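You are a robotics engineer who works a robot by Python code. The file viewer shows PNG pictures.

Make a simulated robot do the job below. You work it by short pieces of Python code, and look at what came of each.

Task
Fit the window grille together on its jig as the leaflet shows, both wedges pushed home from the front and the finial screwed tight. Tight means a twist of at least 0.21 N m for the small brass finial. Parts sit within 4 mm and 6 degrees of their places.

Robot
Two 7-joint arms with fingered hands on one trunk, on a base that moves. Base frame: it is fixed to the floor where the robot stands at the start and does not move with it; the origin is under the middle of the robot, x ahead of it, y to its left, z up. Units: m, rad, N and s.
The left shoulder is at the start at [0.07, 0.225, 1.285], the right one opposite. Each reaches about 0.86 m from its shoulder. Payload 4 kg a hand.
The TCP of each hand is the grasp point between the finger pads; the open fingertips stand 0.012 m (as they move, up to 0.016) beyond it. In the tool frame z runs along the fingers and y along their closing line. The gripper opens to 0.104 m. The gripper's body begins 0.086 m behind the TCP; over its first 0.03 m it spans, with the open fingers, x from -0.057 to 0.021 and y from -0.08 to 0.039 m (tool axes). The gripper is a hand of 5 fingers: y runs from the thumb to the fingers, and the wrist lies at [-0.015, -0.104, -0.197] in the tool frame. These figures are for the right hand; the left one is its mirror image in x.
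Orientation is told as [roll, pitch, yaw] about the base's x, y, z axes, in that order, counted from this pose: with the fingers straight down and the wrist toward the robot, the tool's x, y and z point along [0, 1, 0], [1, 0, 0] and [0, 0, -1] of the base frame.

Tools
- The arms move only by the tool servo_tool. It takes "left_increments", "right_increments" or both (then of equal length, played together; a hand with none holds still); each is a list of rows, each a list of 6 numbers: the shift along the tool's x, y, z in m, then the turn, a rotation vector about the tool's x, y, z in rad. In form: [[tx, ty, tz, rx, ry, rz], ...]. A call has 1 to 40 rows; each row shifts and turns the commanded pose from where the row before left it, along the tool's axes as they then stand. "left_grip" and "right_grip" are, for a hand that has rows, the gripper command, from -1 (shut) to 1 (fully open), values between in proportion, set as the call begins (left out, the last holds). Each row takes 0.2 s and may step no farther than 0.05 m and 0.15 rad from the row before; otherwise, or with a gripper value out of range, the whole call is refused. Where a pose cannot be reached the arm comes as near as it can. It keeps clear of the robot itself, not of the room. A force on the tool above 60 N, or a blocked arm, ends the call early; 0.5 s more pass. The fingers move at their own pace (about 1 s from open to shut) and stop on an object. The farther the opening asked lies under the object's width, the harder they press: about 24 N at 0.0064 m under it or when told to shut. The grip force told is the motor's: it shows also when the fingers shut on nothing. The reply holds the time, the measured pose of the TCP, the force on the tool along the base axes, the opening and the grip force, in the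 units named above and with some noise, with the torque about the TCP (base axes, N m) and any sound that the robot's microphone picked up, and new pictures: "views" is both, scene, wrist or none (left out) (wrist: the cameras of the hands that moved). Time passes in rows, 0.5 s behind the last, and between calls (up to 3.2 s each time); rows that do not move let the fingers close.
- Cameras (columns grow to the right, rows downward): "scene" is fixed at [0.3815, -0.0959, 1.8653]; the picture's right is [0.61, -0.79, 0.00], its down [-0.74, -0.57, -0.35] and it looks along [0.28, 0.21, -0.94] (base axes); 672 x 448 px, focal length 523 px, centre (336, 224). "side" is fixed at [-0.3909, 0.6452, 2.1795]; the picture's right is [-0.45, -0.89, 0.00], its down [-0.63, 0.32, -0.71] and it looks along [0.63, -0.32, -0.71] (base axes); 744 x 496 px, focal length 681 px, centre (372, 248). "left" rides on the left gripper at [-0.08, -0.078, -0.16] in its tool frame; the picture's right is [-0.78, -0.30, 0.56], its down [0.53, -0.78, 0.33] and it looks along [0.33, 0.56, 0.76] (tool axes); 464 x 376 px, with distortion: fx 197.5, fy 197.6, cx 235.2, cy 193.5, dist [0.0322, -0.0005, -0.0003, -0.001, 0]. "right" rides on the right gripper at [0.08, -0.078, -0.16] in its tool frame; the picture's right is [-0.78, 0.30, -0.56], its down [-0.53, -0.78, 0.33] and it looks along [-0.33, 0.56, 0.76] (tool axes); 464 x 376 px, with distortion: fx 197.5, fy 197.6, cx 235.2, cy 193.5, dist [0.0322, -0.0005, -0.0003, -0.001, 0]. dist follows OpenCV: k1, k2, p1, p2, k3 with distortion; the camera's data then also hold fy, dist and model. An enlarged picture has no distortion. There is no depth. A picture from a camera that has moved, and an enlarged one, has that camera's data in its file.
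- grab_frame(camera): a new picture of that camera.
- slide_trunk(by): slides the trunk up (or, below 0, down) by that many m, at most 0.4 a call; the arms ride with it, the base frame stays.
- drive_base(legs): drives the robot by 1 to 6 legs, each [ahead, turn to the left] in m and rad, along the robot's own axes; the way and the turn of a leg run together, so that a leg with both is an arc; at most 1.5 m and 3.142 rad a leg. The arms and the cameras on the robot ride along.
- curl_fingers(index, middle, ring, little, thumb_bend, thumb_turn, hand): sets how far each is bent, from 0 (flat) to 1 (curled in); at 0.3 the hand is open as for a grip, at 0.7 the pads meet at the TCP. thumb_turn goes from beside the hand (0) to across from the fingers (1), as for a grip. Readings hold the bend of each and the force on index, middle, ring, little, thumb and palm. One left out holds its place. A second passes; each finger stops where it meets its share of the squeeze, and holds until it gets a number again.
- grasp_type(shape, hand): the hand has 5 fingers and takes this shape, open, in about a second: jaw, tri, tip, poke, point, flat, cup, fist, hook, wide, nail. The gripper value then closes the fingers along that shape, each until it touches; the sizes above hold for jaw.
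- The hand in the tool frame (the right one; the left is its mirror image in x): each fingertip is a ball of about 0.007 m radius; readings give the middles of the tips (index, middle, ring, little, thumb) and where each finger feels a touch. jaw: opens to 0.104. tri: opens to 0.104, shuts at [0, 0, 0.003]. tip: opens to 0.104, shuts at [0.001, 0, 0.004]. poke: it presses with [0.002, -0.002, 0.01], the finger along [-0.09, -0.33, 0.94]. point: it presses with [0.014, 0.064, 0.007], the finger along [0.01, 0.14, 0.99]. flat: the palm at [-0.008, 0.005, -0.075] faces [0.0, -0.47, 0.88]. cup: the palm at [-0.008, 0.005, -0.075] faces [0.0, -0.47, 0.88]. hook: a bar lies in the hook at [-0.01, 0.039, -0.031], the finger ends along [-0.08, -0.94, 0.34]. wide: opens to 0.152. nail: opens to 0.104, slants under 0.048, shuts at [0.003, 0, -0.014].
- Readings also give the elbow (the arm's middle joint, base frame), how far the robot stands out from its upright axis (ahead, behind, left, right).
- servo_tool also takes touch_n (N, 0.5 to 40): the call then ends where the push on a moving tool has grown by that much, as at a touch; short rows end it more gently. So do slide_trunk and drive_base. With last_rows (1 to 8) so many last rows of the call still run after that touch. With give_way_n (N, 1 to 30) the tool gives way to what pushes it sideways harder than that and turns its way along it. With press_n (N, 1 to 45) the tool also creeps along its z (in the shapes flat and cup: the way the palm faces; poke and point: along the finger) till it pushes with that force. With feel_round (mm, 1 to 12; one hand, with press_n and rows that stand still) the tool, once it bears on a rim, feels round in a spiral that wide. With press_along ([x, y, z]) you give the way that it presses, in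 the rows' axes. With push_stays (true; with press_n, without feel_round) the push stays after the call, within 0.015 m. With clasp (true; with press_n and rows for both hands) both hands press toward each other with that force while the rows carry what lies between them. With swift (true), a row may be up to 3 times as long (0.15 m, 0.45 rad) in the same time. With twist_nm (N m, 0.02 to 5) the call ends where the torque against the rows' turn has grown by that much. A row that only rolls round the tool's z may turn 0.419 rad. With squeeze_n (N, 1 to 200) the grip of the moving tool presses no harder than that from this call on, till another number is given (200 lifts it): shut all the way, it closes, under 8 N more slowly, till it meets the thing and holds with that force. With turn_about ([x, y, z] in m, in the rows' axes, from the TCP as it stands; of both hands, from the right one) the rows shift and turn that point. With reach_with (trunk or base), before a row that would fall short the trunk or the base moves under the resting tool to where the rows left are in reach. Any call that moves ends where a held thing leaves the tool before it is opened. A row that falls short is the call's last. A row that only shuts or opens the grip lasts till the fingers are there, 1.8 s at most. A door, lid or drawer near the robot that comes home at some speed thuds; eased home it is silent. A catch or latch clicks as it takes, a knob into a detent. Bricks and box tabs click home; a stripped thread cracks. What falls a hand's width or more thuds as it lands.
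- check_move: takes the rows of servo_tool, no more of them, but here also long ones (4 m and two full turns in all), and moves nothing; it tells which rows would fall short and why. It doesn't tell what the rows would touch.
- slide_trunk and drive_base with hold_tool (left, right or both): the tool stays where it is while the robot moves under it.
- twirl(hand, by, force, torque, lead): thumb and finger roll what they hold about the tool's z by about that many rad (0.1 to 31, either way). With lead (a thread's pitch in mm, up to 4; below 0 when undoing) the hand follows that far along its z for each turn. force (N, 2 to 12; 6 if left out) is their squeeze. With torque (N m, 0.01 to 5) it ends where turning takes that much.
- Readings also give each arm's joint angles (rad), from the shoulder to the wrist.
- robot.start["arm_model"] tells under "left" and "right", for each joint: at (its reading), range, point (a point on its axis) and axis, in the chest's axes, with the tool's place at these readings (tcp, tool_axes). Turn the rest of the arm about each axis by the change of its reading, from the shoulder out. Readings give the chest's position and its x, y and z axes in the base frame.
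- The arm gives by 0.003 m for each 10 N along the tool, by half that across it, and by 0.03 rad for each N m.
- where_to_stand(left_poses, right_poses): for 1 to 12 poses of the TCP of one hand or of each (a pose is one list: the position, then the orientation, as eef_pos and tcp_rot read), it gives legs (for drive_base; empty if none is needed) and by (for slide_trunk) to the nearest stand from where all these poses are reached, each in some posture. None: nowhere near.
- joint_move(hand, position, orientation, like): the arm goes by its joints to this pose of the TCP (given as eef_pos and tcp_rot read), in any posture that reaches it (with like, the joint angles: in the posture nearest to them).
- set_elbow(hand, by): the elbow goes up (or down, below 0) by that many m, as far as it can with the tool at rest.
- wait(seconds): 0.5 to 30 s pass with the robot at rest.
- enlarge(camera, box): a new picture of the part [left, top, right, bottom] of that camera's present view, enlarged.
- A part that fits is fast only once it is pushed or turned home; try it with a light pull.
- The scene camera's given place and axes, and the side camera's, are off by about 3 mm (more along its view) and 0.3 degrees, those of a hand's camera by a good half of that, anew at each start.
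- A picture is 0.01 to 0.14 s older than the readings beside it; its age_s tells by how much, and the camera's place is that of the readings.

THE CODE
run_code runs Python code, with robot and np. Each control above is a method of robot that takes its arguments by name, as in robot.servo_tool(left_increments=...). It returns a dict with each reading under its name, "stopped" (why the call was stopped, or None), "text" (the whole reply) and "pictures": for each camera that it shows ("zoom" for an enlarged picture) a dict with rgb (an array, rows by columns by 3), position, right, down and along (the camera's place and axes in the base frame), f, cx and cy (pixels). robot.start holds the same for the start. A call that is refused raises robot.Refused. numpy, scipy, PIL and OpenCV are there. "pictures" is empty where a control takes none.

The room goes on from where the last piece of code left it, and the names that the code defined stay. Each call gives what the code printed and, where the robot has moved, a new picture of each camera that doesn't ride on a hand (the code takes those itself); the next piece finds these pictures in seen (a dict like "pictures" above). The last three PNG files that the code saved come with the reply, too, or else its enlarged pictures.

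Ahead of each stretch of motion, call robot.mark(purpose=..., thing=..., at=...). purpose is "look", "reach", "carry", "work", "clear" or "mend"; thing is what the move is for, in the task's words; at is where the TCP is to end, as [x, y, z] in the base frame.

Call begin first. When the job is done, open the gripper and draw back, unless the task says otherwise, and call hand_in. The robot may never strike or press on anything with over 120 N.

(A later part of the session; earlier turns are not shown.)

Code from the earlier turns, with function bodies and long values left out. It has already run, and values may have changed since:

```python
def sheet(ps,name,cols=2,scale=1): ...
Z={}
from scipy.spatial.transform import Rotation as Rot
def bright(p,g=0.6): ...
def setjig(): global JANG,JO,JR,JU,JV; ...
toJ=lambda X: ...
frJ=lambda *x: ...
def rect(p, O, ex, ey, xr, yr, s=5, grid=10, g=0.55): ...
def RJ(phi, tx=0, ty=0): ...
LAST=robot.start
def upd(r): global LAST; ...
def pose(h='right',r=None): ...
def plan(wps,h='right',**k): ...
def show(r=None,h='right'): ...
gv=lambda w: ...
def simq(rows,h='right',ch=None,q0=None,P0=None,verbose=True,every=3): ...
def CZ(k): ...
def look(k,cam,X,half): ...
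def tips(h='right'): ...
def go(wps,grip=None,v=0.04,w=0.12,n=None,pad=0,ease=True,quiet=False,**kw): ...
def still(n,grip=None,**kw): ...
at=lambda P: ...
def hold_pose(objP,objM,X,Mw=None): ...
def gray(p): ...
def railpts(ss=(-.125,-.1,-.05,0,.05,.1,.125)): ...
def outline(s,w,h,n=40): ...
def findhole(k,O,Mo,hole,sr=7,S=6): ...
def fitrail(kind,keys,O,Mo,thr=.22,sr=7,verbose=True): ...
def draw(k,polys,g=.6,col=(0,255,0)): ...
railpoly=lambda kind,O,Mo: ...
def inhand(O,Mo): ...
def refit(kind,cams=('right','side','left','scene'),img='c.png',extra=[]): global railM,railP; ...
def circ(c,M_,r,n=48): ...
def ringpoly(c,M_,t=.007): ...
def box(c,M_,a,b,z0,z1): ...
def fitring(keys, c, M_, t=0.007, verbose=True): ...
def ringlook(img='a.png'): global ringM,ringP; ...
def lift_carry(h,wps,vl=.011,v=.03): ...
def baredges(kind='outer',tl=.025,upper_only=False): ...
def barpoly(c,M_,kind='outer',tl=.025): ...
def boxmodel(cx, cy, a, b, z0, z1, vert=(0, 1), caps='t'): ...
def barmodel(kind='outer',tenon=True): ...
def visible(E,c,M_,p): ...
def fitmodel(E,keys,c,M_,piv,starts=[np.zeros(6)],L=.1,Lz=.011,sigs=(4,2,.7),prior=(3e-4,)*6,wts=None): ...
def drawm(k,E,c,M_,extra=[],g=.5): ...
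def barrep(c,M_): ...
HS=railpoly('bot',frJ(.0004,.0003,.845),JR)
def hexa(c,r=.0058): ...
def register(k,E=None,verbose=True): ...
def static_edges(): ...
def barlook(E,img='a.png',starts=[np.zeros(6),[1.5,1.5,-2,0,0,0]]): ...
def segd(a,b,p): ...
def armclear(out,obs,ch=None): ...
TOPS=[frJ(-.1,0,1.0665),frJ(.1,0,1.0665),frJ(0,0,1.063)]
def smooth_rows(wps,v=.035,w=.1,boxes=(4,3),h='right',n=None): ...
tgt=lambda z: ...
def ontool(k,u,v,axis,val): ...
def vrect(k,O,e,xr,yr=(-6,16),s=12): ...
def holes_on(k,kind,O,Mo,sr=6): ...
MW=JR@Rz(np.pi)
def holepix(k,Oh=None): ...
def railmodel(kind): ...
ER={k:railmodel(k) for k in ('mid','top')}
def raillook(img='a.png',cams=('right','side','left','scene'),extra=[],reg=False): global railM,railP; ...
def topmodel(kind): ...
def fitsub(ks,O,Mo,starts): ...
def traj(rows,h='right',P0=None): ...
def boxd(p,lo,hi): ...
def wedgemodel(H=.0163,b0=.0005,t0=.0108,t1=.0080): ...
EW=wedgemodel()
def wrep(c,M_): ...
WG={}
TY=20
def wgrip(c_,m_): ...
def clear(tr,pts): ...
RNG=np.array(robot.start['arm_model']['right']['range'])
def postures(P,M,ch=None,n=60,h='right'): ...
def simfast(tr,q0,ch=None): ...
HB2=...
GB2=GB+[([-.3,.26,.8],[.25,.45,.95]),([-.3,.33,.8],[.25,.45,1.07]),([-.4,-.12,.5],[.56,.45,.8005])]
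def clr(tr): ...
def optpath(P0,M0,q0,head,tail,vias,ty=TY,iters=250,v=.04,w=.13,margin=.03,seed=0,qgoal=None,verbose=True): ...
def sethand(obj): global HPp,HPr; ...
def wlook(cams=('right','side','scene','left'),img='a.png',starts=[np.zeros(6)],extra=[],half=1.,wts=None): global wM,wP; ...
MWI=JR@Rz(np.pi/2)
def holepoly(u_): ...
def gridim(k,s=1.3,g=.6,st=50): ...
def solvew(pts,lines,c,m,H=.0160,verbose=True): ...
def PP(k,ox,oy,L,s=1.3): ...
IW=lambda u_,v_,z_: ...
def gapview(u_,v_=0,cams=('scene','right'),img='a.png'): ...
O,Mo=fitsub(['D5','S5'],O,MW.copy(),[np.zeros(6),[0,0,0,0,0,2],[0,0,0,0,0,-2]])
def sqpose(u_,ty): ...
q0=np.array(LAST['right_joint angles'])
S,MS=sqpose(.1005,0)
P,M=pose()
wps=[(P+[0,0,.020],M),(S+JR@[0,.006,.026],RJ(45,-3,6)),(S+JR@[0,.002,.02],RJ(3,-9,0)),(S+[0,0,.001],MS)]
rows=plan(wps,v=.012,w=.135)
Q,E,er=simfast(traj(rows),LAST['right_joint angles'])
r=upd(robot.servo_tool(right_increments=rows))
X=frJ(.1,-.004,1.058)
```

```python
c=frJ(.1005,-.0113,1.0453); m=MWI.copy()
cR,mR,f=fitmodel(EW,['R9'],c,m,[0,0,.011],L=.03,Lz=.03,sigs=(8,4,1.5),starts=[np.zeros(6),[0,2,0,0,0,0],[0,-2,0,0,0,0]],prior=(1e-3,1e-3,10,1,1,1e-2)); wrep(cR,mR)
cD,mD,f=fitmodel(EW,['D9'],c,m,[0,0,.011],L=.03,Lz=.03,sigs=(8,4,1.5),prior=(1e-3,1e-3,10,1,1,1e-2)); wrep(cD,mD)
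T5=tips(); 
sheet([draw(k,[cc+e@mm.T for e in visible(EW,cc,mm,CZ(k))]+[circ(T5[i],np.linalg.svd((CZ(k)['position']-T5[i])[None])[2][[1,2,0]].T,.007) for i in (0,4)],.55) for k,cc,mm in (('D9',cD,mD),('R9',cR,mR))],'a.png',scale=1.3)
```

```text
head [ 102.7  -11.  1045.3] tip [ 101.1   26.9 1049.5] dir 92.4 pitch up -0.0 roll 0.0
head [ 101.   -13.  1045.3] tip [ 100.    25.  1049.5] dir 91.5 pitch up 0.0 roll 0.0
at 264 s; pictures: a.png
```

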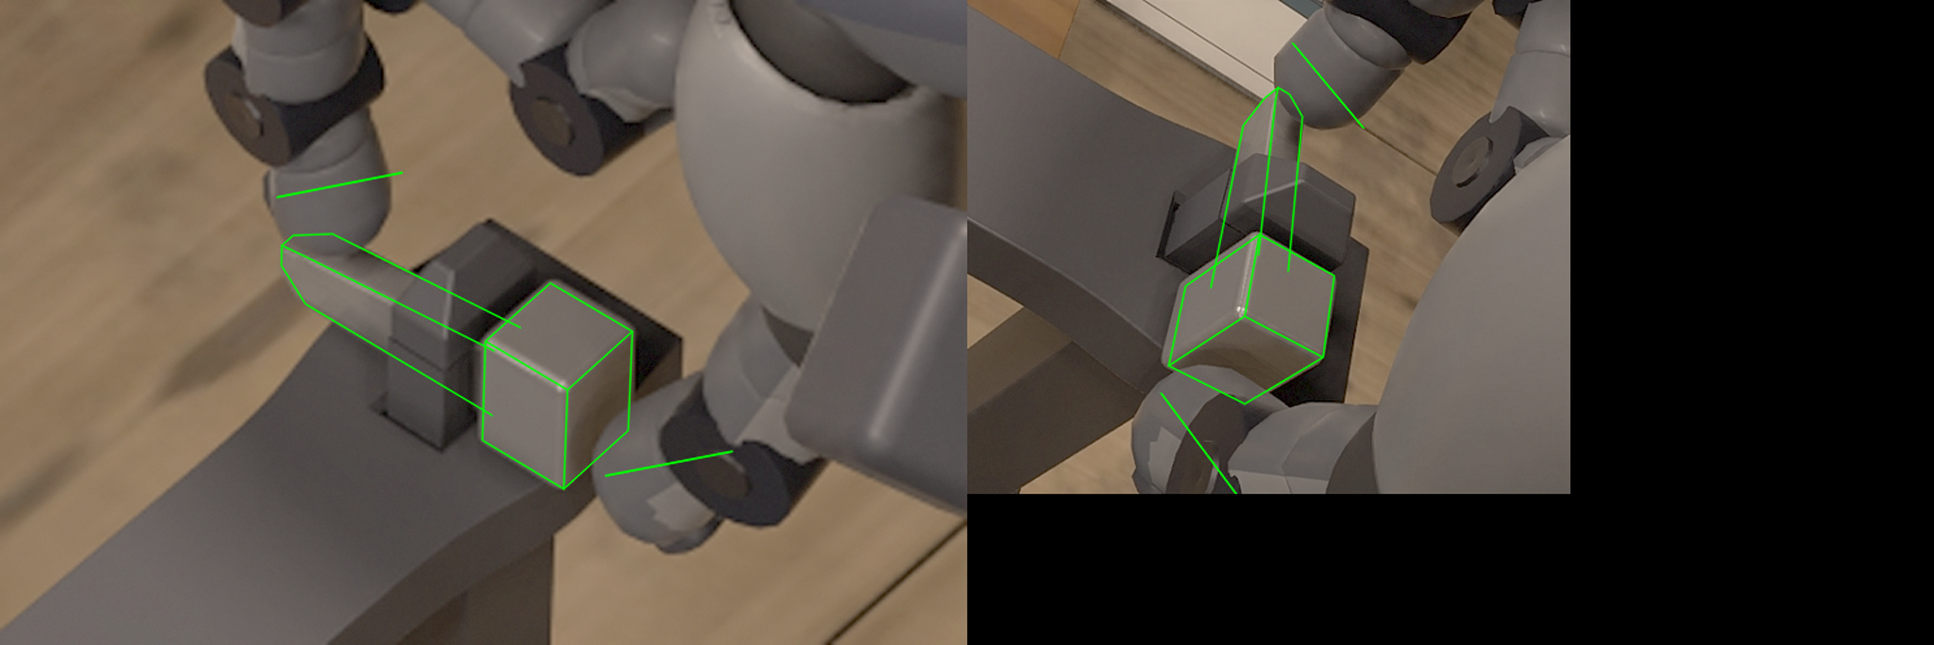

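```python
P,M=pose(); d=M.T@(JR@[.0026,.001,0])
robot.mark(purpose='work',thing='first wedge',at=at(P+JR@[.0026,.001,0]))
r=upd(robot.servo_tool(right_increments=[list(d)+[0,0,0]]+[[0.]*6]*6,right_grip=-1,squeeze_n=20)); show(r); print([(toJ(t)*1000).round(1) for t in tips()],r.get('right_touch'))
look('D9','side',X,16); look('R9','right',X,30)
sheet([bright(Z[k],.55) for k in ['D9','R9']],'a.png',cols=2,scale=1.3)
```

```text
t 266.1 stopped None | TCP [ 101.    -6.3 1065.1] phi,rv,ru [-0.03  0.11 13.92] | F(J) [0.4 0.  0.7] T(J) [-0.01 -0.02 -0.01] | w 0.0156 gf 20.3 ff [17.2, 0.0, 0.0, 0.0, 17.4, 0.0]
   elbow [ 0.313 -0.381  1.14 ] q [-0.431, 0.26, -0.197, 2.407, -0.419, -1.237, 0.723] chest z 1.4422
    ["right joints allow a turn about the tool's z of: [0.524, -5.585]", 'stops so far: 1']
[array([ 100.5,    7.5, 1065.6]), array([ 108.9,  -23. , 1116.1]), array([ 126.3,  -28.9, 1123.7]), array([ 137.3,  -29.8, 1127.9]), array([ 101.2,  -20.7, 1060.1])] [[0.0, 0.0086, 0.0038], None, None, None, [-0.0005, -0.0106, 0.0041]]
at 267 s; pictures: scene, side, a.png
```

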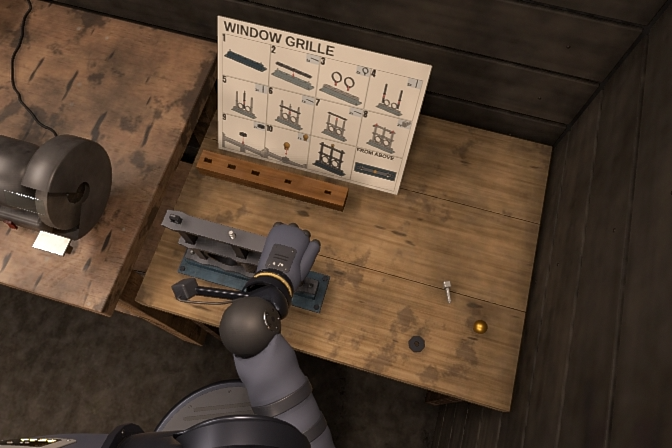

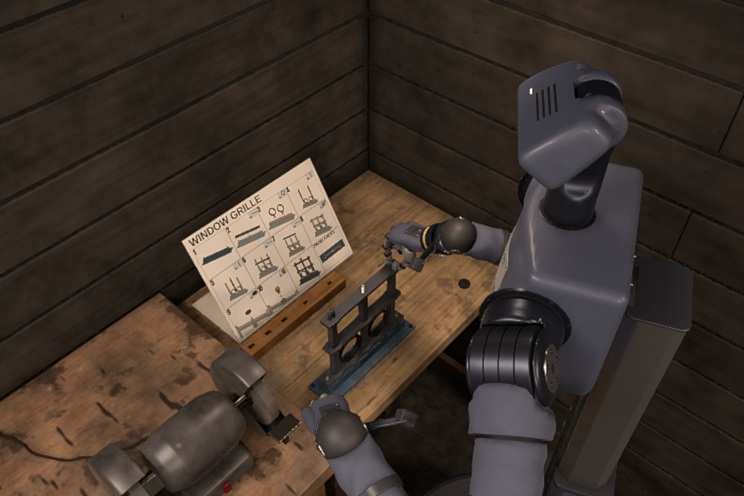

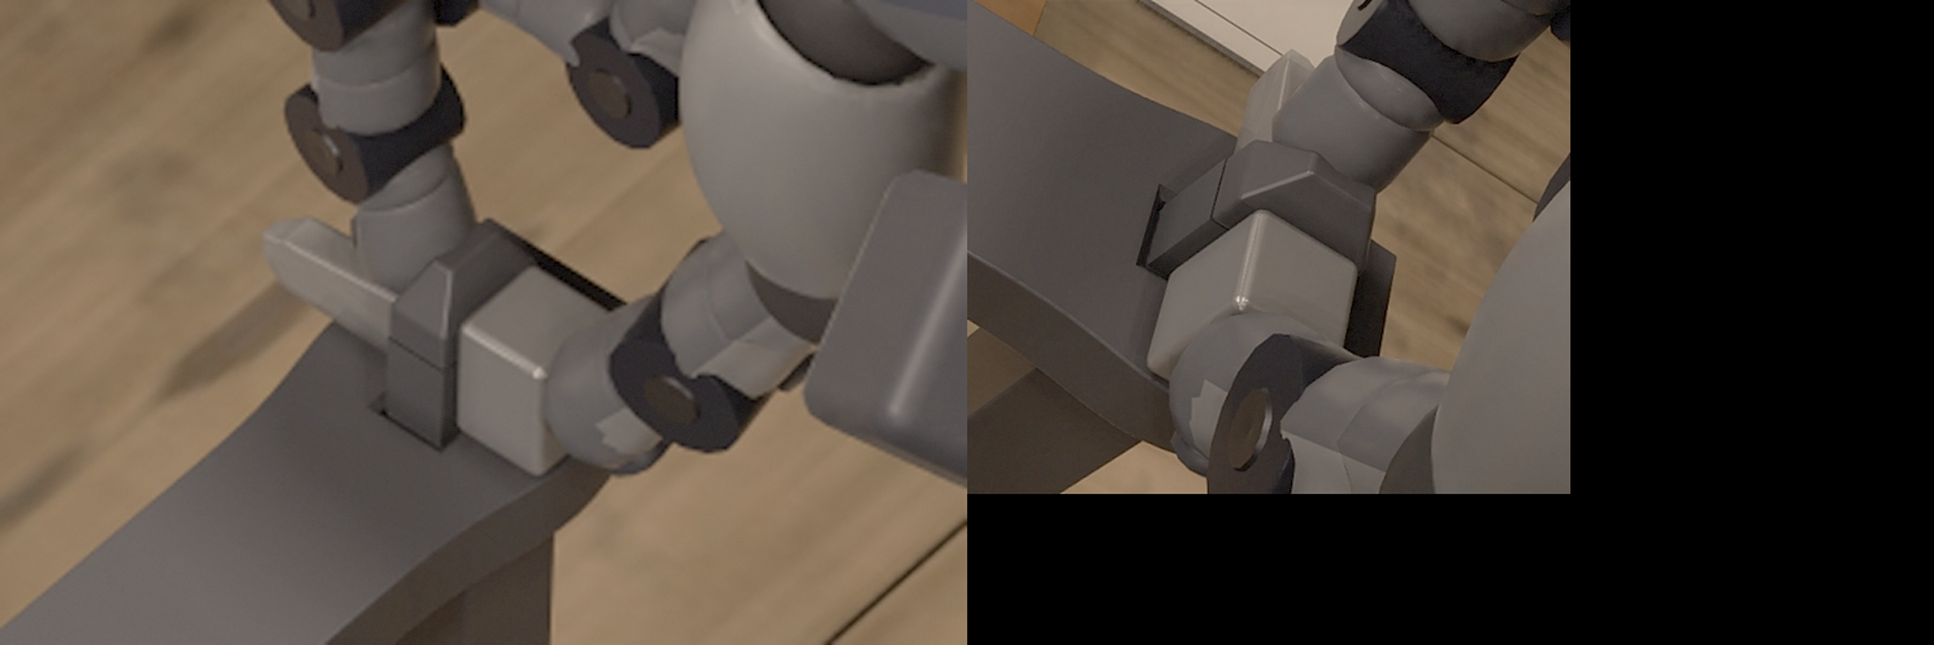

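```python
c_,m_=WG['w2']; look('S_w2','scene',c_+m_@[.01,0,.008],10); look('D_w2','side',c_+m_@[.01,0,.008],10)
c_,m_,f=fitmodel(EW,['S_w2','D_w2'],c_,m_,[.01,0,.008],L=.02,Lz=.02,sigs=(6,3,1.5),prior=(3e-4,3e-4,3e-2,1,1,1e-4)); wrep(c_,m_); WG['w2']=(c_,m_)
sheet([drawm(k,EW,c_,m_,[],.7) for k in ['S_w2','D_w2']],'a.png')
G,MG=wgrip(c_,m_); P,M=pose(); q0=np.array(LAST['right_joint angles']); sethand(False)
wA,iA=optpath(P,M,q0,[(P+JR@[0,.002,.022],RJ(0,-9,0))],[(G+[0,0,.06],MG),(G+[0,0,.02],MG)],[[.18,.04,1.08,-20,5],[.33,.07,.97,-55,16]],iters=200,margin=.025)
sethand(True); wP,wM=np.array([-.0045,-.0005,.0138]),RJ(0,0,TY).T@JR
I0,MI=hold_pose(wP,wM,frJ(-.0996,-.060,1.047),MWI)
wC,iC=optpath(G,MG,iA['q'],[(G+[0,0,.025],MG)],[(I0+JR@[.012,-.006,.012],MI),(I0,MI)],[[.27,.07,1.0,-45,15],[.05,.0,1.13,40,20]],iters=350,w=.135,qgoal=np.array([.55,.56,-.8,1.8,1.3,-1.25,-.35]))
```

```text
head [391.3  88.3 799.4] tip [405.6  53.1 803.5] dir -67.9 pitch up -0.1 roll -0.1
0.902 [[0.186, 0.027, 1.041, -24.371, 4.819], [0.324, 0.07, 0.944, -54.746, 8.088]] {'L': np.float64(0.436), 'n': 12, 'err': np.float64(0.0001), 'mg': array([0.83, 0.53, 1.99, 0.06, 2.53, 0.47, 1.64]), 'elb': np.float64(0.294), 'clr': np.float64(0.0), 'q': array([-0.15,  0.13,  0.58,  1.35, -0.33, -0.72,  1.37])}
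0.992 [[0.246, 0.073, 0.978, -23.652, 17.931], [0.023, -0.018, 1.15, 56.971, 13.879]] {'L': np.float64(0.7), 'n': 22, 'err': np.float64(0.0001), 'mg': array([0.71, 0.55, 1.86, 0.19, 1.64, 0.5 , 1.69]), 'elb': np.float64(0.442), 'clr': np.float64(0.0), 'q': array([ 0.45,  0.5 , -0.71,  1.82,  1.22, -1.33, -0.31])}
at 269 s; pictures: a.png
```

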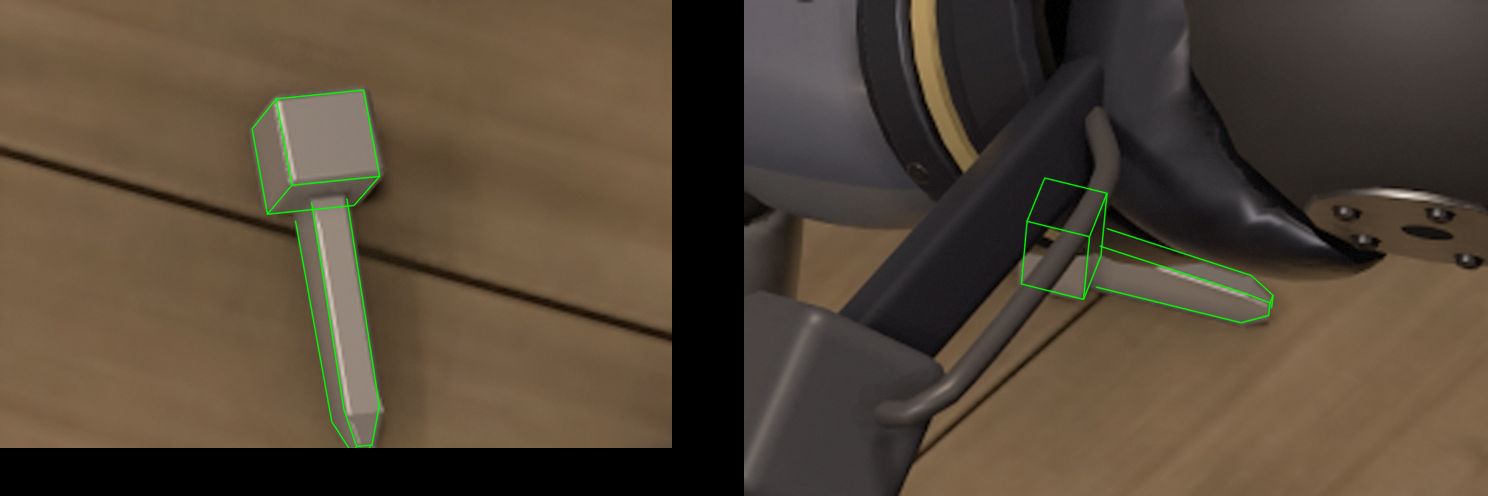

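```python
GB2.append(([.094,-.017,1.045],[.107,.029,1.0615])); GLO=np.array([b[0] for b in GB2]);GHI=np.array([b[1] for b in GB2])
HB2['tht']=([0,-.02,.003],.010); sethand(False)
wA=[(P+JR@[0,.002,.024],RJ(0,-9,0)),(frJ(.15,.012,1.085),RJ(-14,-3,2)),(frJ(.324,.07,.95),RJ(-55,0,10)),(G+[0,0,.06],MG),(G+[0,0,.02],MG)]
rows=plan(wA,v=.04); Q,E,er=simfast(traj(rows),q0); d,X_=clr(traj(rows)); print(len(rows),er.max().round(4),np.minimum(Q-RNG[:,0],RNG[:,1]-Q).min(0).round(2),E[:,0,0].max().round(3),(d*1000).round(0))
assert er.max()<.003 and d[2:].min()>.008
robot.mark(purpose='clear',thing='first wedge',at=at(P+[0,0,.024]))
r=upd(robot.servo_tool(right_increments=[[0.]*6]*2,right_grip=gv(.030)))
robot.mark(purpose='reach',thing='second wedge',at=at(G))
r=go(wA,v=.04,pad=1); print(r['right_fingertips']); print([(toJ(t)*1000).round(1) for t in tips()])
look('R9','right',c_+m_@[.01,0,.012],32)
c2,m2,f=fitmodel(EW,['R9'],np.r_[c_[:2],.8005],m_,[.01,0,.008],L=.02,Lz=.02,sigs=(6,3,1.5),prior=(3e-4,3e-4,10,1,1,1e-3)); print(round(f,2),end=' '); wrep(c2,m2)
sheet([drawm('R9',EW,c2,m2,[],.6)],'b.png',cols=1,scale=1.3)
gapview(.1004,0,cams=('scene','side'))
```

```text
15 0.0 [0.76 0.52 1.98 0.05 2.5  0.42 1.65] 0.308 [  2.  12.  12.  28.  43.  57.  80.  94. 104. 115. 119.  91.  61.  34.  22.]
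t 274.4 stopped None | TCP [394.   85.  834.5] phi,rv,ru [-69.3    7.33  18.66] | F(J) [ 0.4 -0.9  0.3] T(J) [ 0.04 -0.01 -0.05] | w 0.0311 gf 0.0 ff [0.1, 0.1, 0.0, 0.0, 0.0, 0.1]
   elbow [ 0.287 -0.317  1.124] q [-0.208, 0.222, 0.447, 1.354, -0.314, -0.756, 1.531] chest z 1.4422
    ["right joints allow a turn about the tool's z of: [2.618, -2.793]", 'stops so far: 1']
[[0.0005, 0.0221, 0.0038], [-0.0091, -0.0034, -0.0469], [-0.0259, -0.0065, -0.0547], [-0.0357, -0.0082, -0.0618], [0.0, -0.0231, 0.0028]]
[array([413.8,  94.8, 831.1]), array([400. ,  60.9, 875.5]), array([404. ,  42.6, 877. ]), array([406.8,  31.2, 880.4]), array([372.2,  77.2, 831.9])]
-0.47 head [391.5  88.4 800.5] tip [405.6  53.1 804.6] dir -68.4 pitch up -0.1 roll -0.2
at 274 s; pictures: scene, side, b.png, a.png
```

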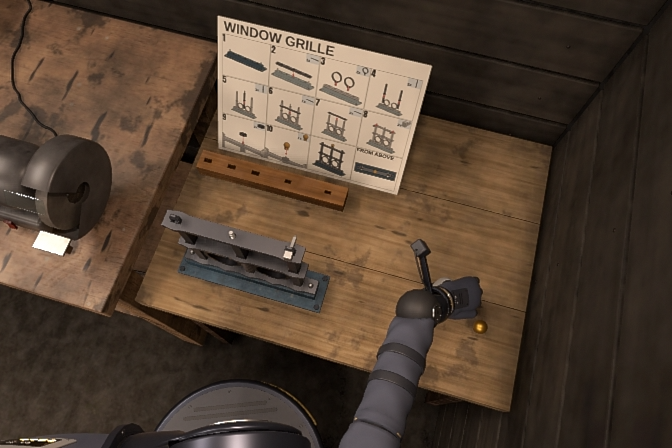

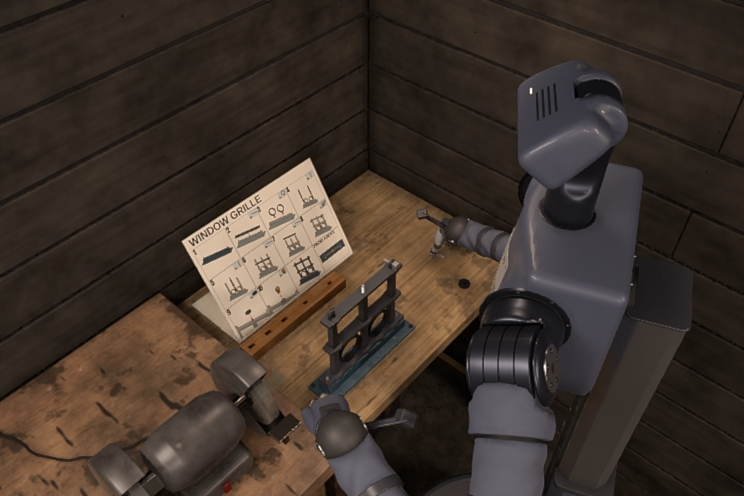

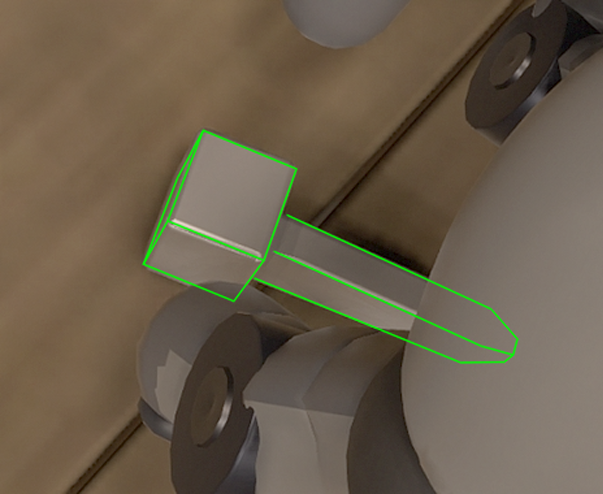

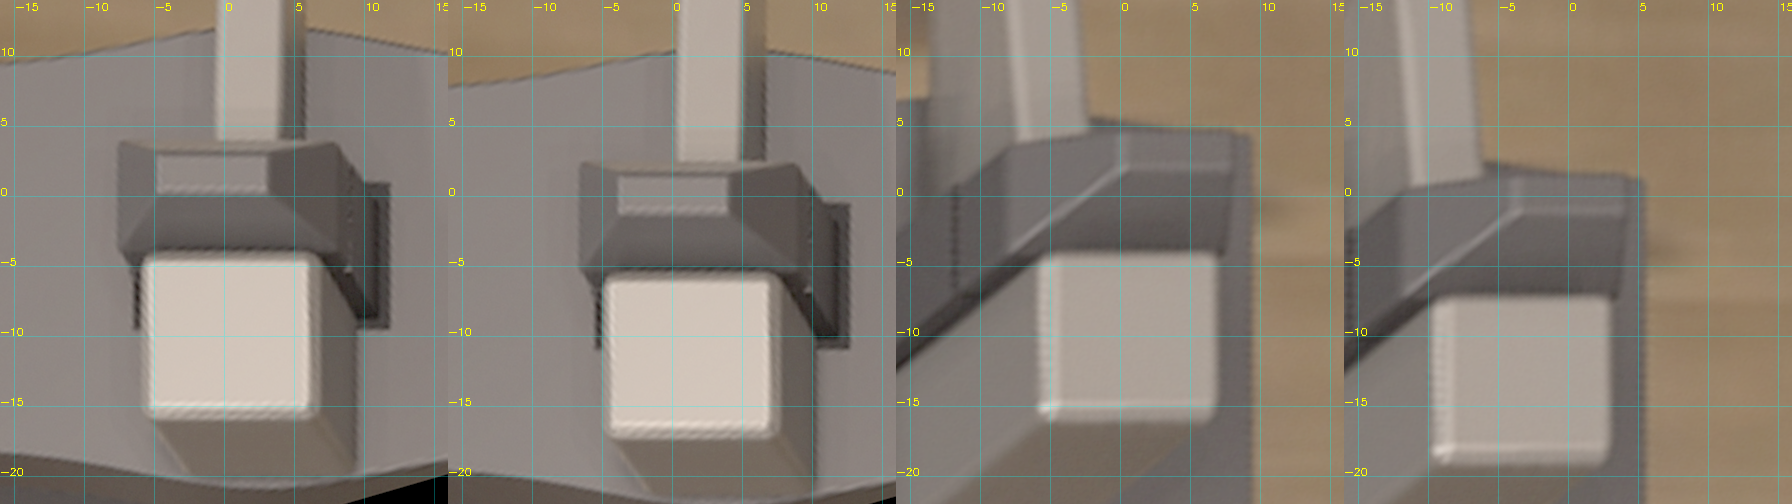

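```python
P,M=pose(); d=JR@[-.0012,.0021,0]
r=go([(P+d-[0,0,.010],M),(P+d-[0,0,.0198],M)],v=.005,ease=False,touch_n=3)
r=still(5,grip=-1,squeeze_n=13); print([(toJ(t)*1000).round(1) for t in tips()],r.get('right_touch')); print(inhand(c2,m2)[0])
assert r['right_width']>.006
P,M=pose(); q0=np.array(LAST['right_joint angles']); sethand(True)
wC,iC=optpath(P,M,q0,[(P+[0,0,.025],M)],[(I0+JR@[.012,-.006,.012],MI),(I0,MI)],[[0.246,0.073,0.978,-23.6,17.9],[0.023,-0.018,1.15,57,13.9]],iters=200,w=.135,qgoal=np.array([.55,.56,-.8,1.8,1.3,-1.25,-.35]))
rows=smooth_rows(wC,v=.04,w=.135,boxes=(2,)); print(len(rows),np.abs(np.array(rows)).max(0).round(3)); out=simq(rows); d,X_=clr(traj(rows)); print((d*1000).round(0)); print(armclear(out,TOPS))
look('R9','right',P+M@[0,0,.005],24); sheet([bright(Z['R9'])],'a.png',cols=1)
```

```text
t 275.8 stopped None | TCP [392.3  86.3 812.9] phi,rv,ru [-69.3    7.33  18.66] | F(J) [ 0.7 -0.5 -0.7] T(J) [ 0.    0.01 -0.03] | w 0.0311 gf 0.0 ff [0.0, 0.0, 0.1, 0.0, 0.1, 0.1]
   elbow [ 0.28  -0.307  1.124] q [-0.169, 0.215, 0.449, 1.257, -0.356, -0.693, 1.557] chest z 1.4422
    ["right joints allow a turn about the tool's z of: [2.269, -2.269]", 'stops so far: 1']
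t 278.1 stopped None | TCP [392.2  86.6 813.3] phi,rv,ru [-69.3    7.33  18.66] | F(J) [-0.3 -0.5 -0.3] T(J) [-0.02 -0.    0.03] | w 0.0083 gf 13.1 ff [11.4, 0.0, 0.0, 0.0, 11.4, 0.0]
   elbow [ 0.28  -0.307  1.124] q [-0.169, 0.215, 0.449, 1.258, -0.358, -0.693, 1.557] chest z 1.4422
    ["right joints allow a turn about the tool's z of: [2.269, -2.269]", 'stops so far: 1']
[array([400.2,  91.8, 809.9]), array([399.5,  59.8, 862.7]), array([403.8,  42.8, 865.3]), array([407.3,  31. , 865.4]), array([378.7,  82.9, 810.4])] [[0.0007, 0.0038, 0.0037], None, None, None, [0.0007, -0.0087, 0.003]]
[-0.0026  0.0001  0.0127]
0.998 [[0.243, 0.093, 1.003, -28.09, 18.33], [-0.005, -0.008, 1.148, 61.051, 18.161]] {'L': np.float64(0.714), 'n': 22, 'err': np.float64(0.0001), 'mg': array([0.76, 0.64, 1.83, 0.29, 1.63, 0.53, 1.53]), 'elb': np.float64(0.438), 'clr': np.float64(0.0), 'q': array([ 0.46,  0.52, -0.73,  1.82,  1.23, -1.3 , -0.3 ])}
23 [0.033 0.024 0.033 0.044 0.008 0.128]
   0 tcp [0.392 0.087 0.832] elb [ 0.287 -0.316  1.126] umax 0.44 sw 30 q [-0.21  0.23  0.44  1.34 -0.3  -0.74  1.52] err 0.0
   3 tcp [0.331 0.09  0.935] elb [ 0.344 -0.345  1.152] umax 0.481 sw 41 q [-0.38  0.36  0.34  1.78 -0.   -0.93  1.26] err 0.0
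   6 tcp [0.237 0.093 1.009] elb [ 0.382 -0.32   1.171] umax 0.486 sw 46 q [-0.38  0.52  0.21  2.03  0.2  -1.07  1.07] err 0.0
   9 tcp [0.169 0.081 1.063] elb [ 0.42  -0.276  1.204] umax 0.487 sw 54 q [-0.33  0.72  0.13  2.15  0.5  -1.08  0.87] err 0.0
   12 tcp [0.105 0.054 1.109] elb [ 0.438 -0.224  1.235] umax 0.48 sw 60 q [-0.19  0.89  0.    2.22  0.8  -1.09  0.65] err 0.0
   15 tcp [0.043 0.02  1.14 ] elb [ 0.421 -0.169  1.243] umax 0.456 sw 59 q [ 0.09  0.92 -0.22  2.22  1.06 -1.16  0.39] err 0.0
   18 tcp [-0.02  -0.019  1.142] elb [ 0.366 -0.125  1.223] umax 0.406 sw 53 q [ 0.35  0.78 -0.47  2.14  1.21 -1.29  0.11] err 0.0
   21 tcp [-0.088 -0.061  1.074] elb [ 0.295 -0.113  1.19 ] umax 0.324 sw 47 q [ 0.44  0.56 -0.71  1.89  1.23 -1.31 -0.24] err 0.0
   22 tcp [-0.1   -0.06   1.062] elb [ 0.28  -0.111  1.187] umax 0.307 sw 45 q [ 0.46  0.52 -0.74  1.82  1.23 -1.3  -0.3 ] err 0.0
[ -7.  29.  64.  96. 124. 113.  96.  83.  64.  49.  40.  31.  34.  31.  37.  45.  45.  44.  37.  23.  22.  16.  14.]
[np.float64(0.205), np.float64(0.157), np.float64(0.176)]
at 278 s; pictures: scene, side, a.png
```

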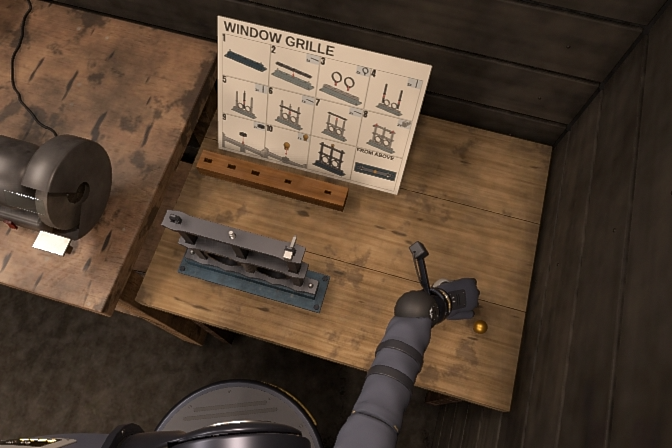

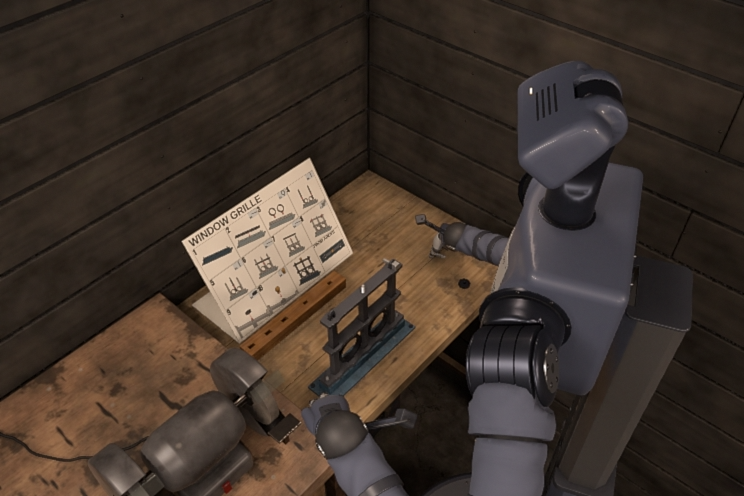

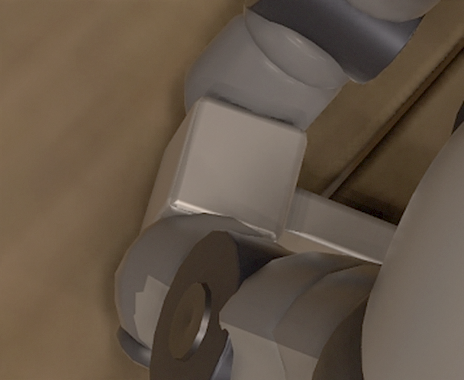

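```python
robot.mark(purpose='carry',thing='second wedge',at=at(I0))
r=upd(robot.servo_tool(right_increments=rows)); show(r); print(r.get('right_touch'))
P,M=pose(); wP=np.array([-.0035,-.002,.0127]); c,m=P+M@wP,M@wM; wrep(c,m)
look('D9','side',c+m@[.008,0,.008],11); look('S9','scene',c+m@[.01,0,.008],14); look('R9','right',c+m@[.005,0,.01],20); look('L9','left',c+m@[.015,0,.008],20)
sheet([gridim(k) for k in ('D9','S9','R9','L9')],'a.png',cols=2)
```

```text
t 283.2 stopped None | TCP [-100.   -60.2 1062.3] phi,rv,ru [ 89.93   0.03 -20.05] | F(J) [-0.1 -0.4 -0.6] T(J) [ 0.   -0.02  0.02] | w 0.0083 gf 12.4 ff [11.5, 0.0, 0.1, 0.0, 11.5, 0.0]
   elbow [ 0.28  -0.11   1.188] q [0.473, 0.52, -0.742, 1.819, 1.239, -1.304, -0.293] chest z 1.4423
    ["right joints allow a turn about the tool's z of: [1.571, -2.793]", 'stops so far: 1']
[[0.0017, 0.0056, 0.0045], None, None, None, [0.0007, -0.0076, 0.0023]]
head [ -98.1  -61.3 1049.2] tip [ -98.   -23.3 1053.3] dir 89.9 pitch up -0.1 roll -0.0
at 283 s; pictures: scene, side, a.png
```

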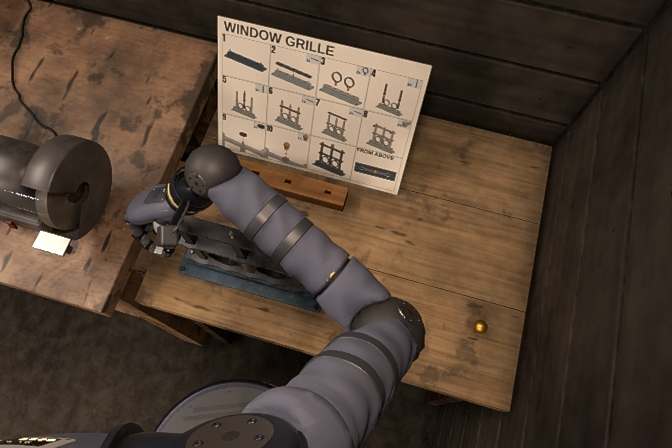

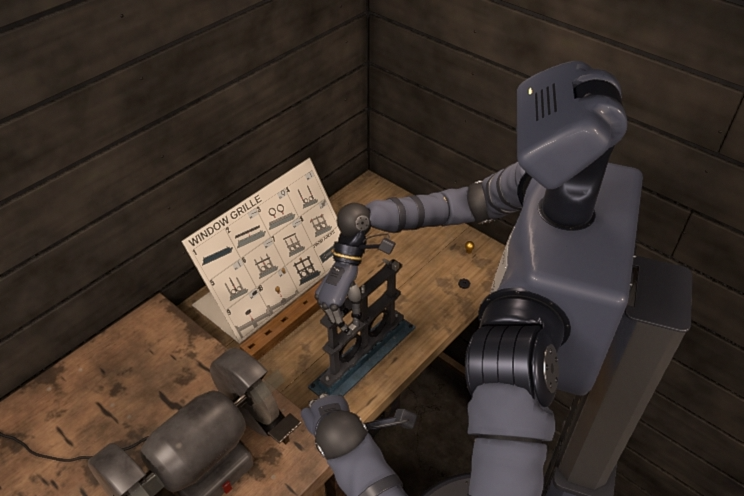

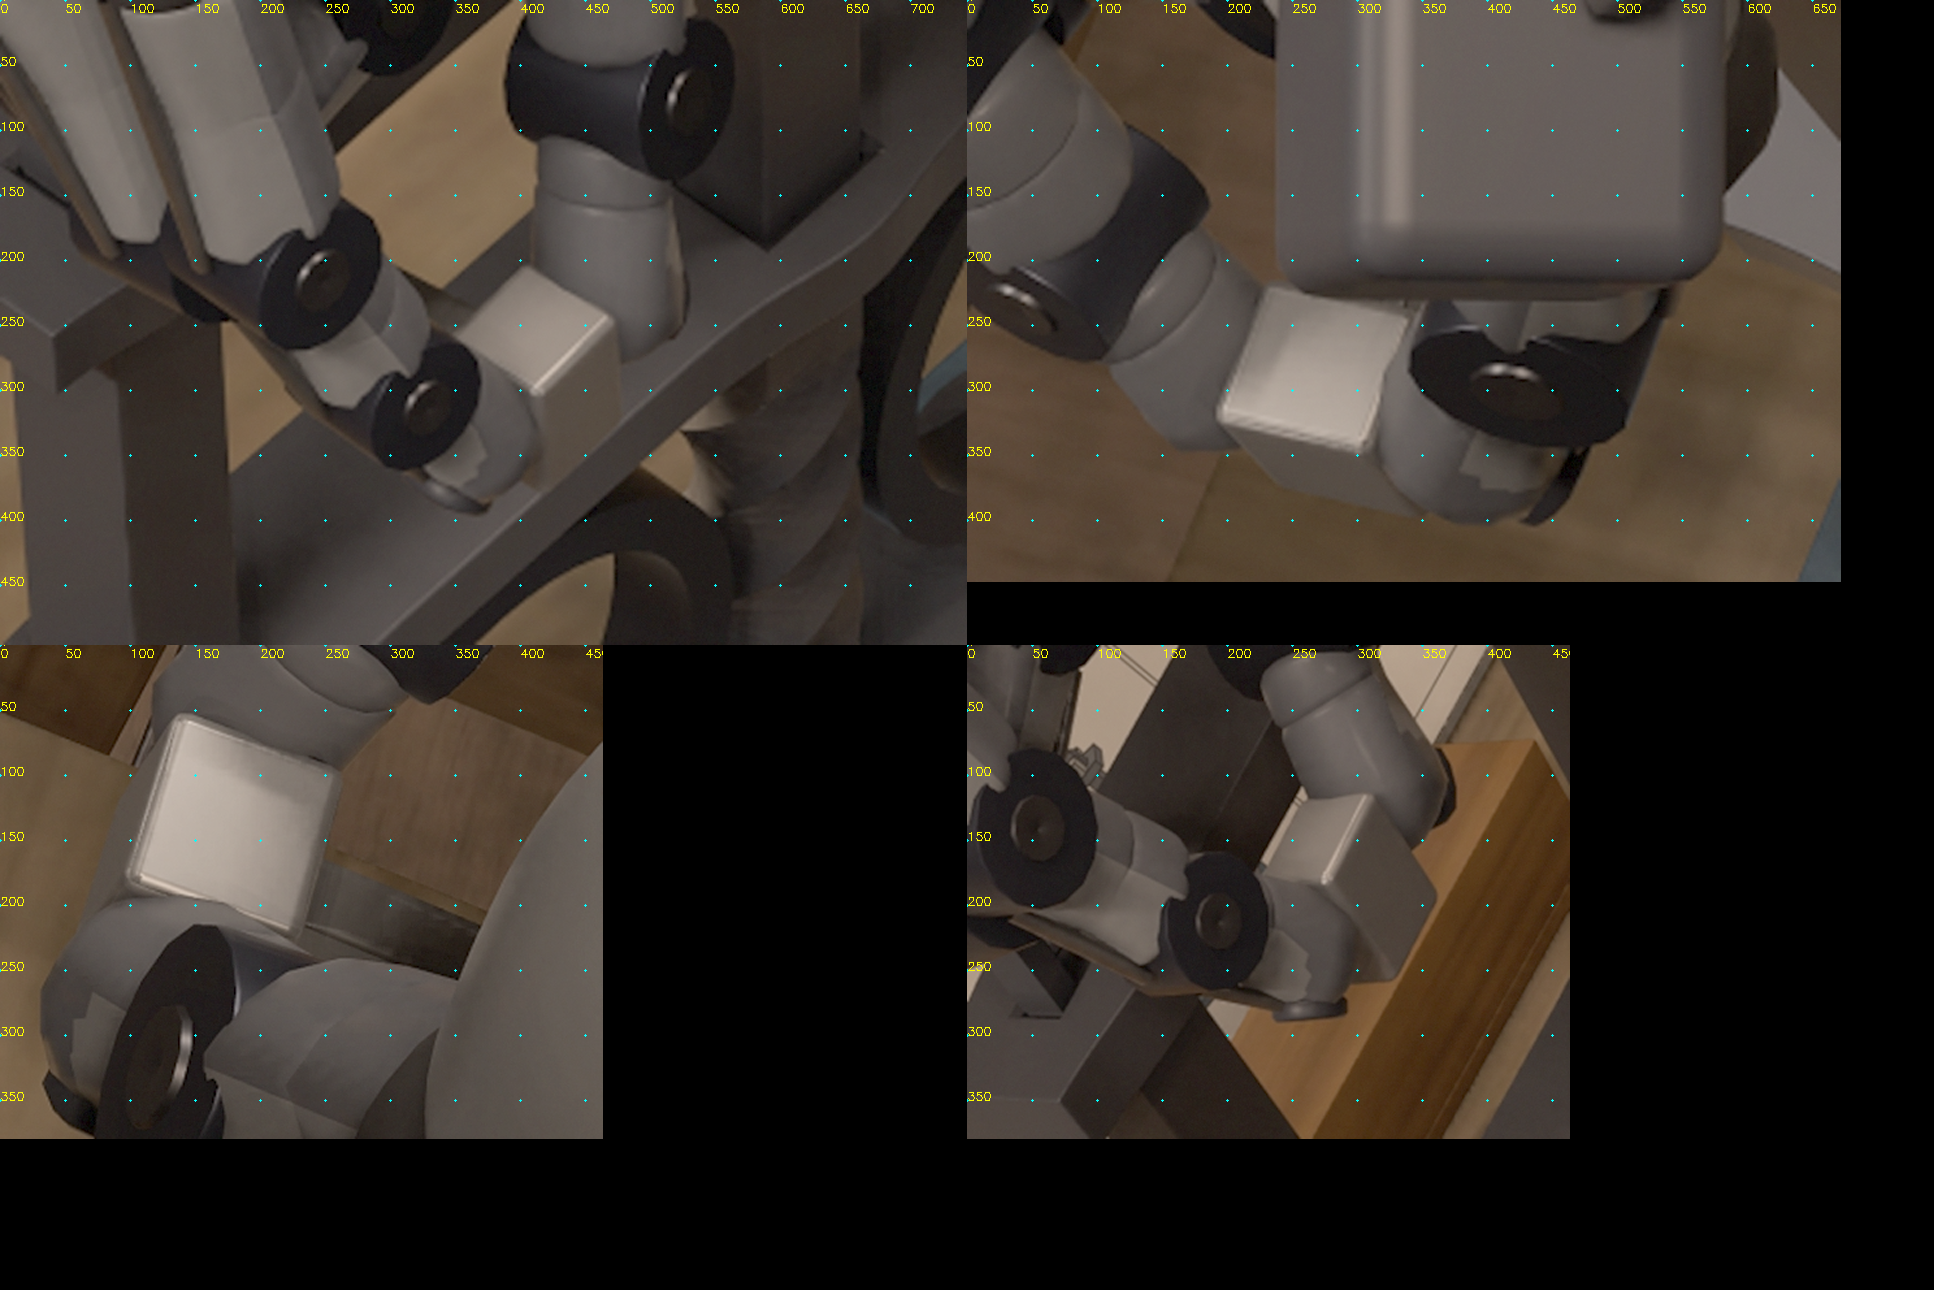

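```python
pts=PP('D9',0,0,[('FR',526,266),('RR',612,318),('RL',537,393),('bRR',621,415),('bRL',541,489)])+PP('S9',967,0,[('FL',1265,283),('RR',1366,447),('RL',1220,412),('bRL',1280,485)])+PP('R9',0,645,[('RL',178,716),('FL',339,771),('FR',297,938),('RR',132,877)])+PP('L9',967,645,[('RR',1369,795),('RL',1325,881),('FR',1305,800),('bRR',1436,894),('bRL',1392,978)])
lines=PP('R9',0,645,[('tL',322,866),('tL',480,925),('tR',308,922),('tR',458,977)])
c,m=solvew(pts,lines,c,m); wP,wM=inhand(c,m); print(wP)
sheet([drawm(k,EW,c,m,holepoly(-.0996),.6) for k in ['D9','S9','R9','L9']],'a.png',cols=2)
```

```text
cost 23.4 {'D9': array([-0.3,  0.1, -0.1]), 'L9': array([-0.5, -0.6,  1.7]), 'R9': array([ 1.6, -1.5,  0.3]), 'S9': array([ 0.1,  0.1, -0. ])}
head [ -99.4  -61.8 1049.4] tip [-101.3  -23.7 1052.1] dir 92.8 pitch up -2.2 roll -0.4
[-0.003  -0.0007  0.0126]
at 283 s; pictures: a.png
```

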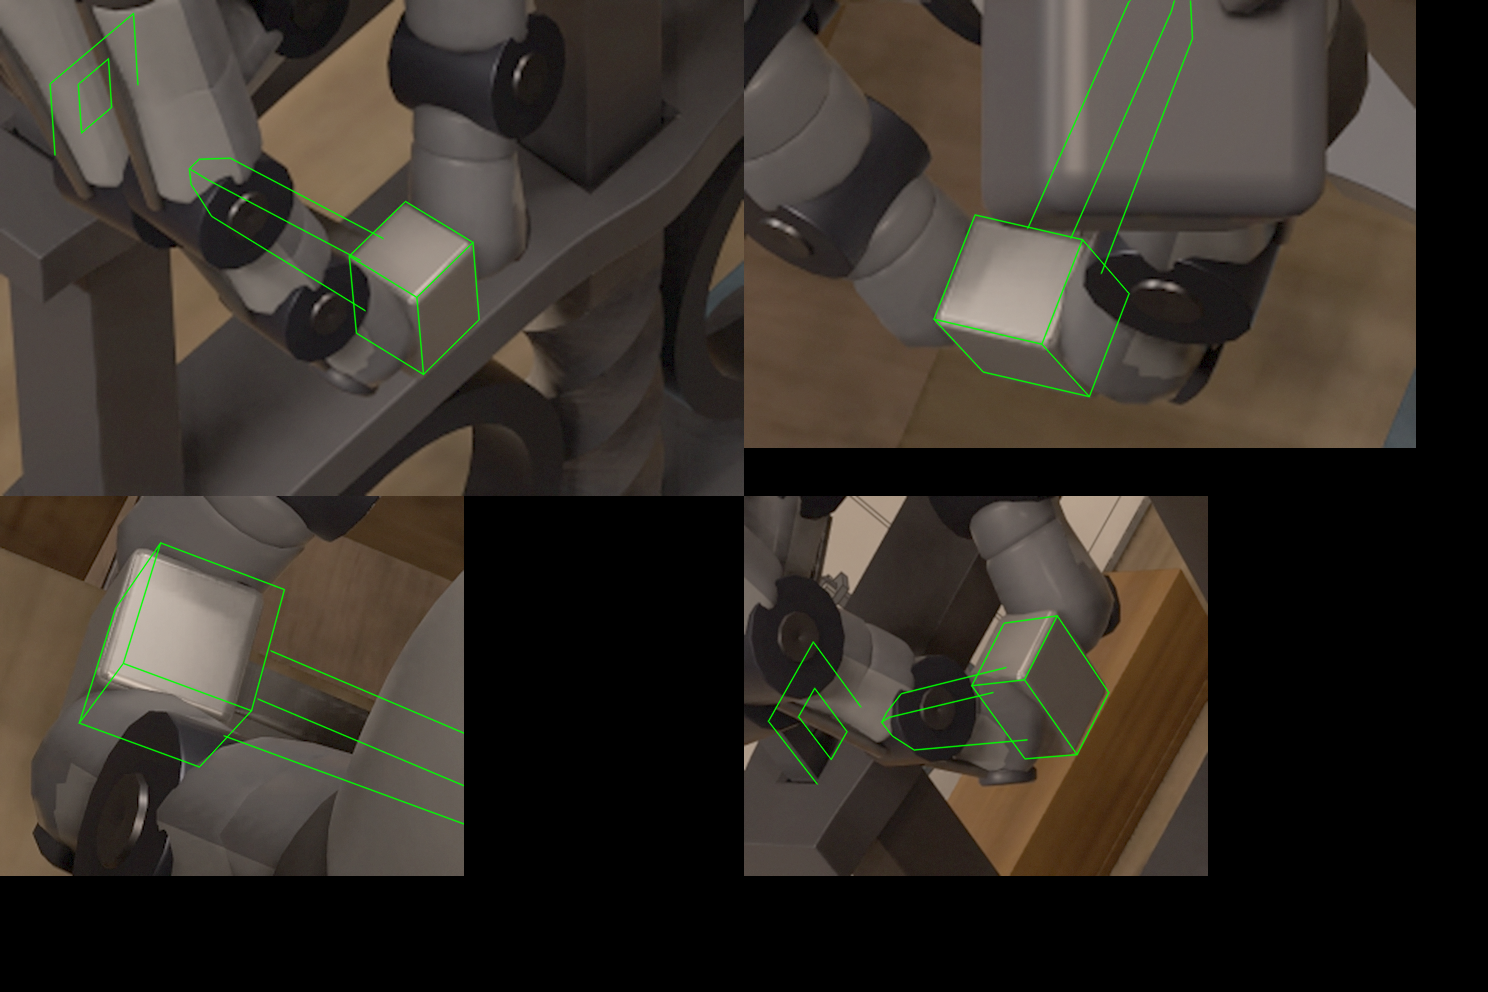

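```python
robot.mark(purpose='work',thing='second wedge',at=at(IW(-.0994,-.010,1.046)[0]))
r=go([IW(-.0994,-.051,1.0467),IW(-.0994,-.033,1.0465)],v=.0045,w=.03,ease=False,touch_n=3)
P,M=pose(); c,m=P+M@wP,M@wM; wrep(c,m)
look('D9','side',c+m@[.02,0,.008],16); look('S9','scene',c+m@[.02,0,.008],18); look('R9','right',c+m@[.005,0,.01],34); look('L9','left',c+m@[.02,0,.005],22)
sheet([drawm(k,EW,c,m,holepoly(-.0996),.55) for k in ['D9','S9','R9','L9']],'a.png',cols=2,scale=1.2)
O=frJ(.0004,0,1.045); look('D5','side',O,66); look('S5','scene',O,85); O,Mo=fitsub(['D5','S5'],O,MW.copy(),[np.zeros(6),[0,-3,0,0,0,-2]])
```

```text
t 285.0 stopped None | TCP [ -98.7  -30.4 1059.7] phi,rv,ru [ 87.44   1.25 -17.95] | F(J) [-0.8 -0.7  0.7] T(J) [-0.01  0.01 -0.04] | w 0.0083 gf 12.6 ff [11.7, 0.0, 0.0, 0.0, 11.4, 0.0]
   elbow [ 0.283 -0.107  1.192] q [0.489, 0.525, -0.721, 1.77, 1.225, -1.272, -0.321] chest z 1.4423
    ["right joints allow a turn about the tool's z of: [2.967, -2.793]", 'stops so far: 1']
head [ -98.2  -31.5 1046.8] tip [ -98.2    6.5 1050.9] dir 90.1 pitch up -0.1 roll -0.1
['D5', 'S5'] -0.88 world [  -0.2   -0.3 1045.5] in hand [-37.4 -97.    2.1] holes [-100.2   -0.3 1044.9] [  99.8   -0.4 1046.2] roll -2.4
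at 285 s; pictures: scene, side, a.png
```

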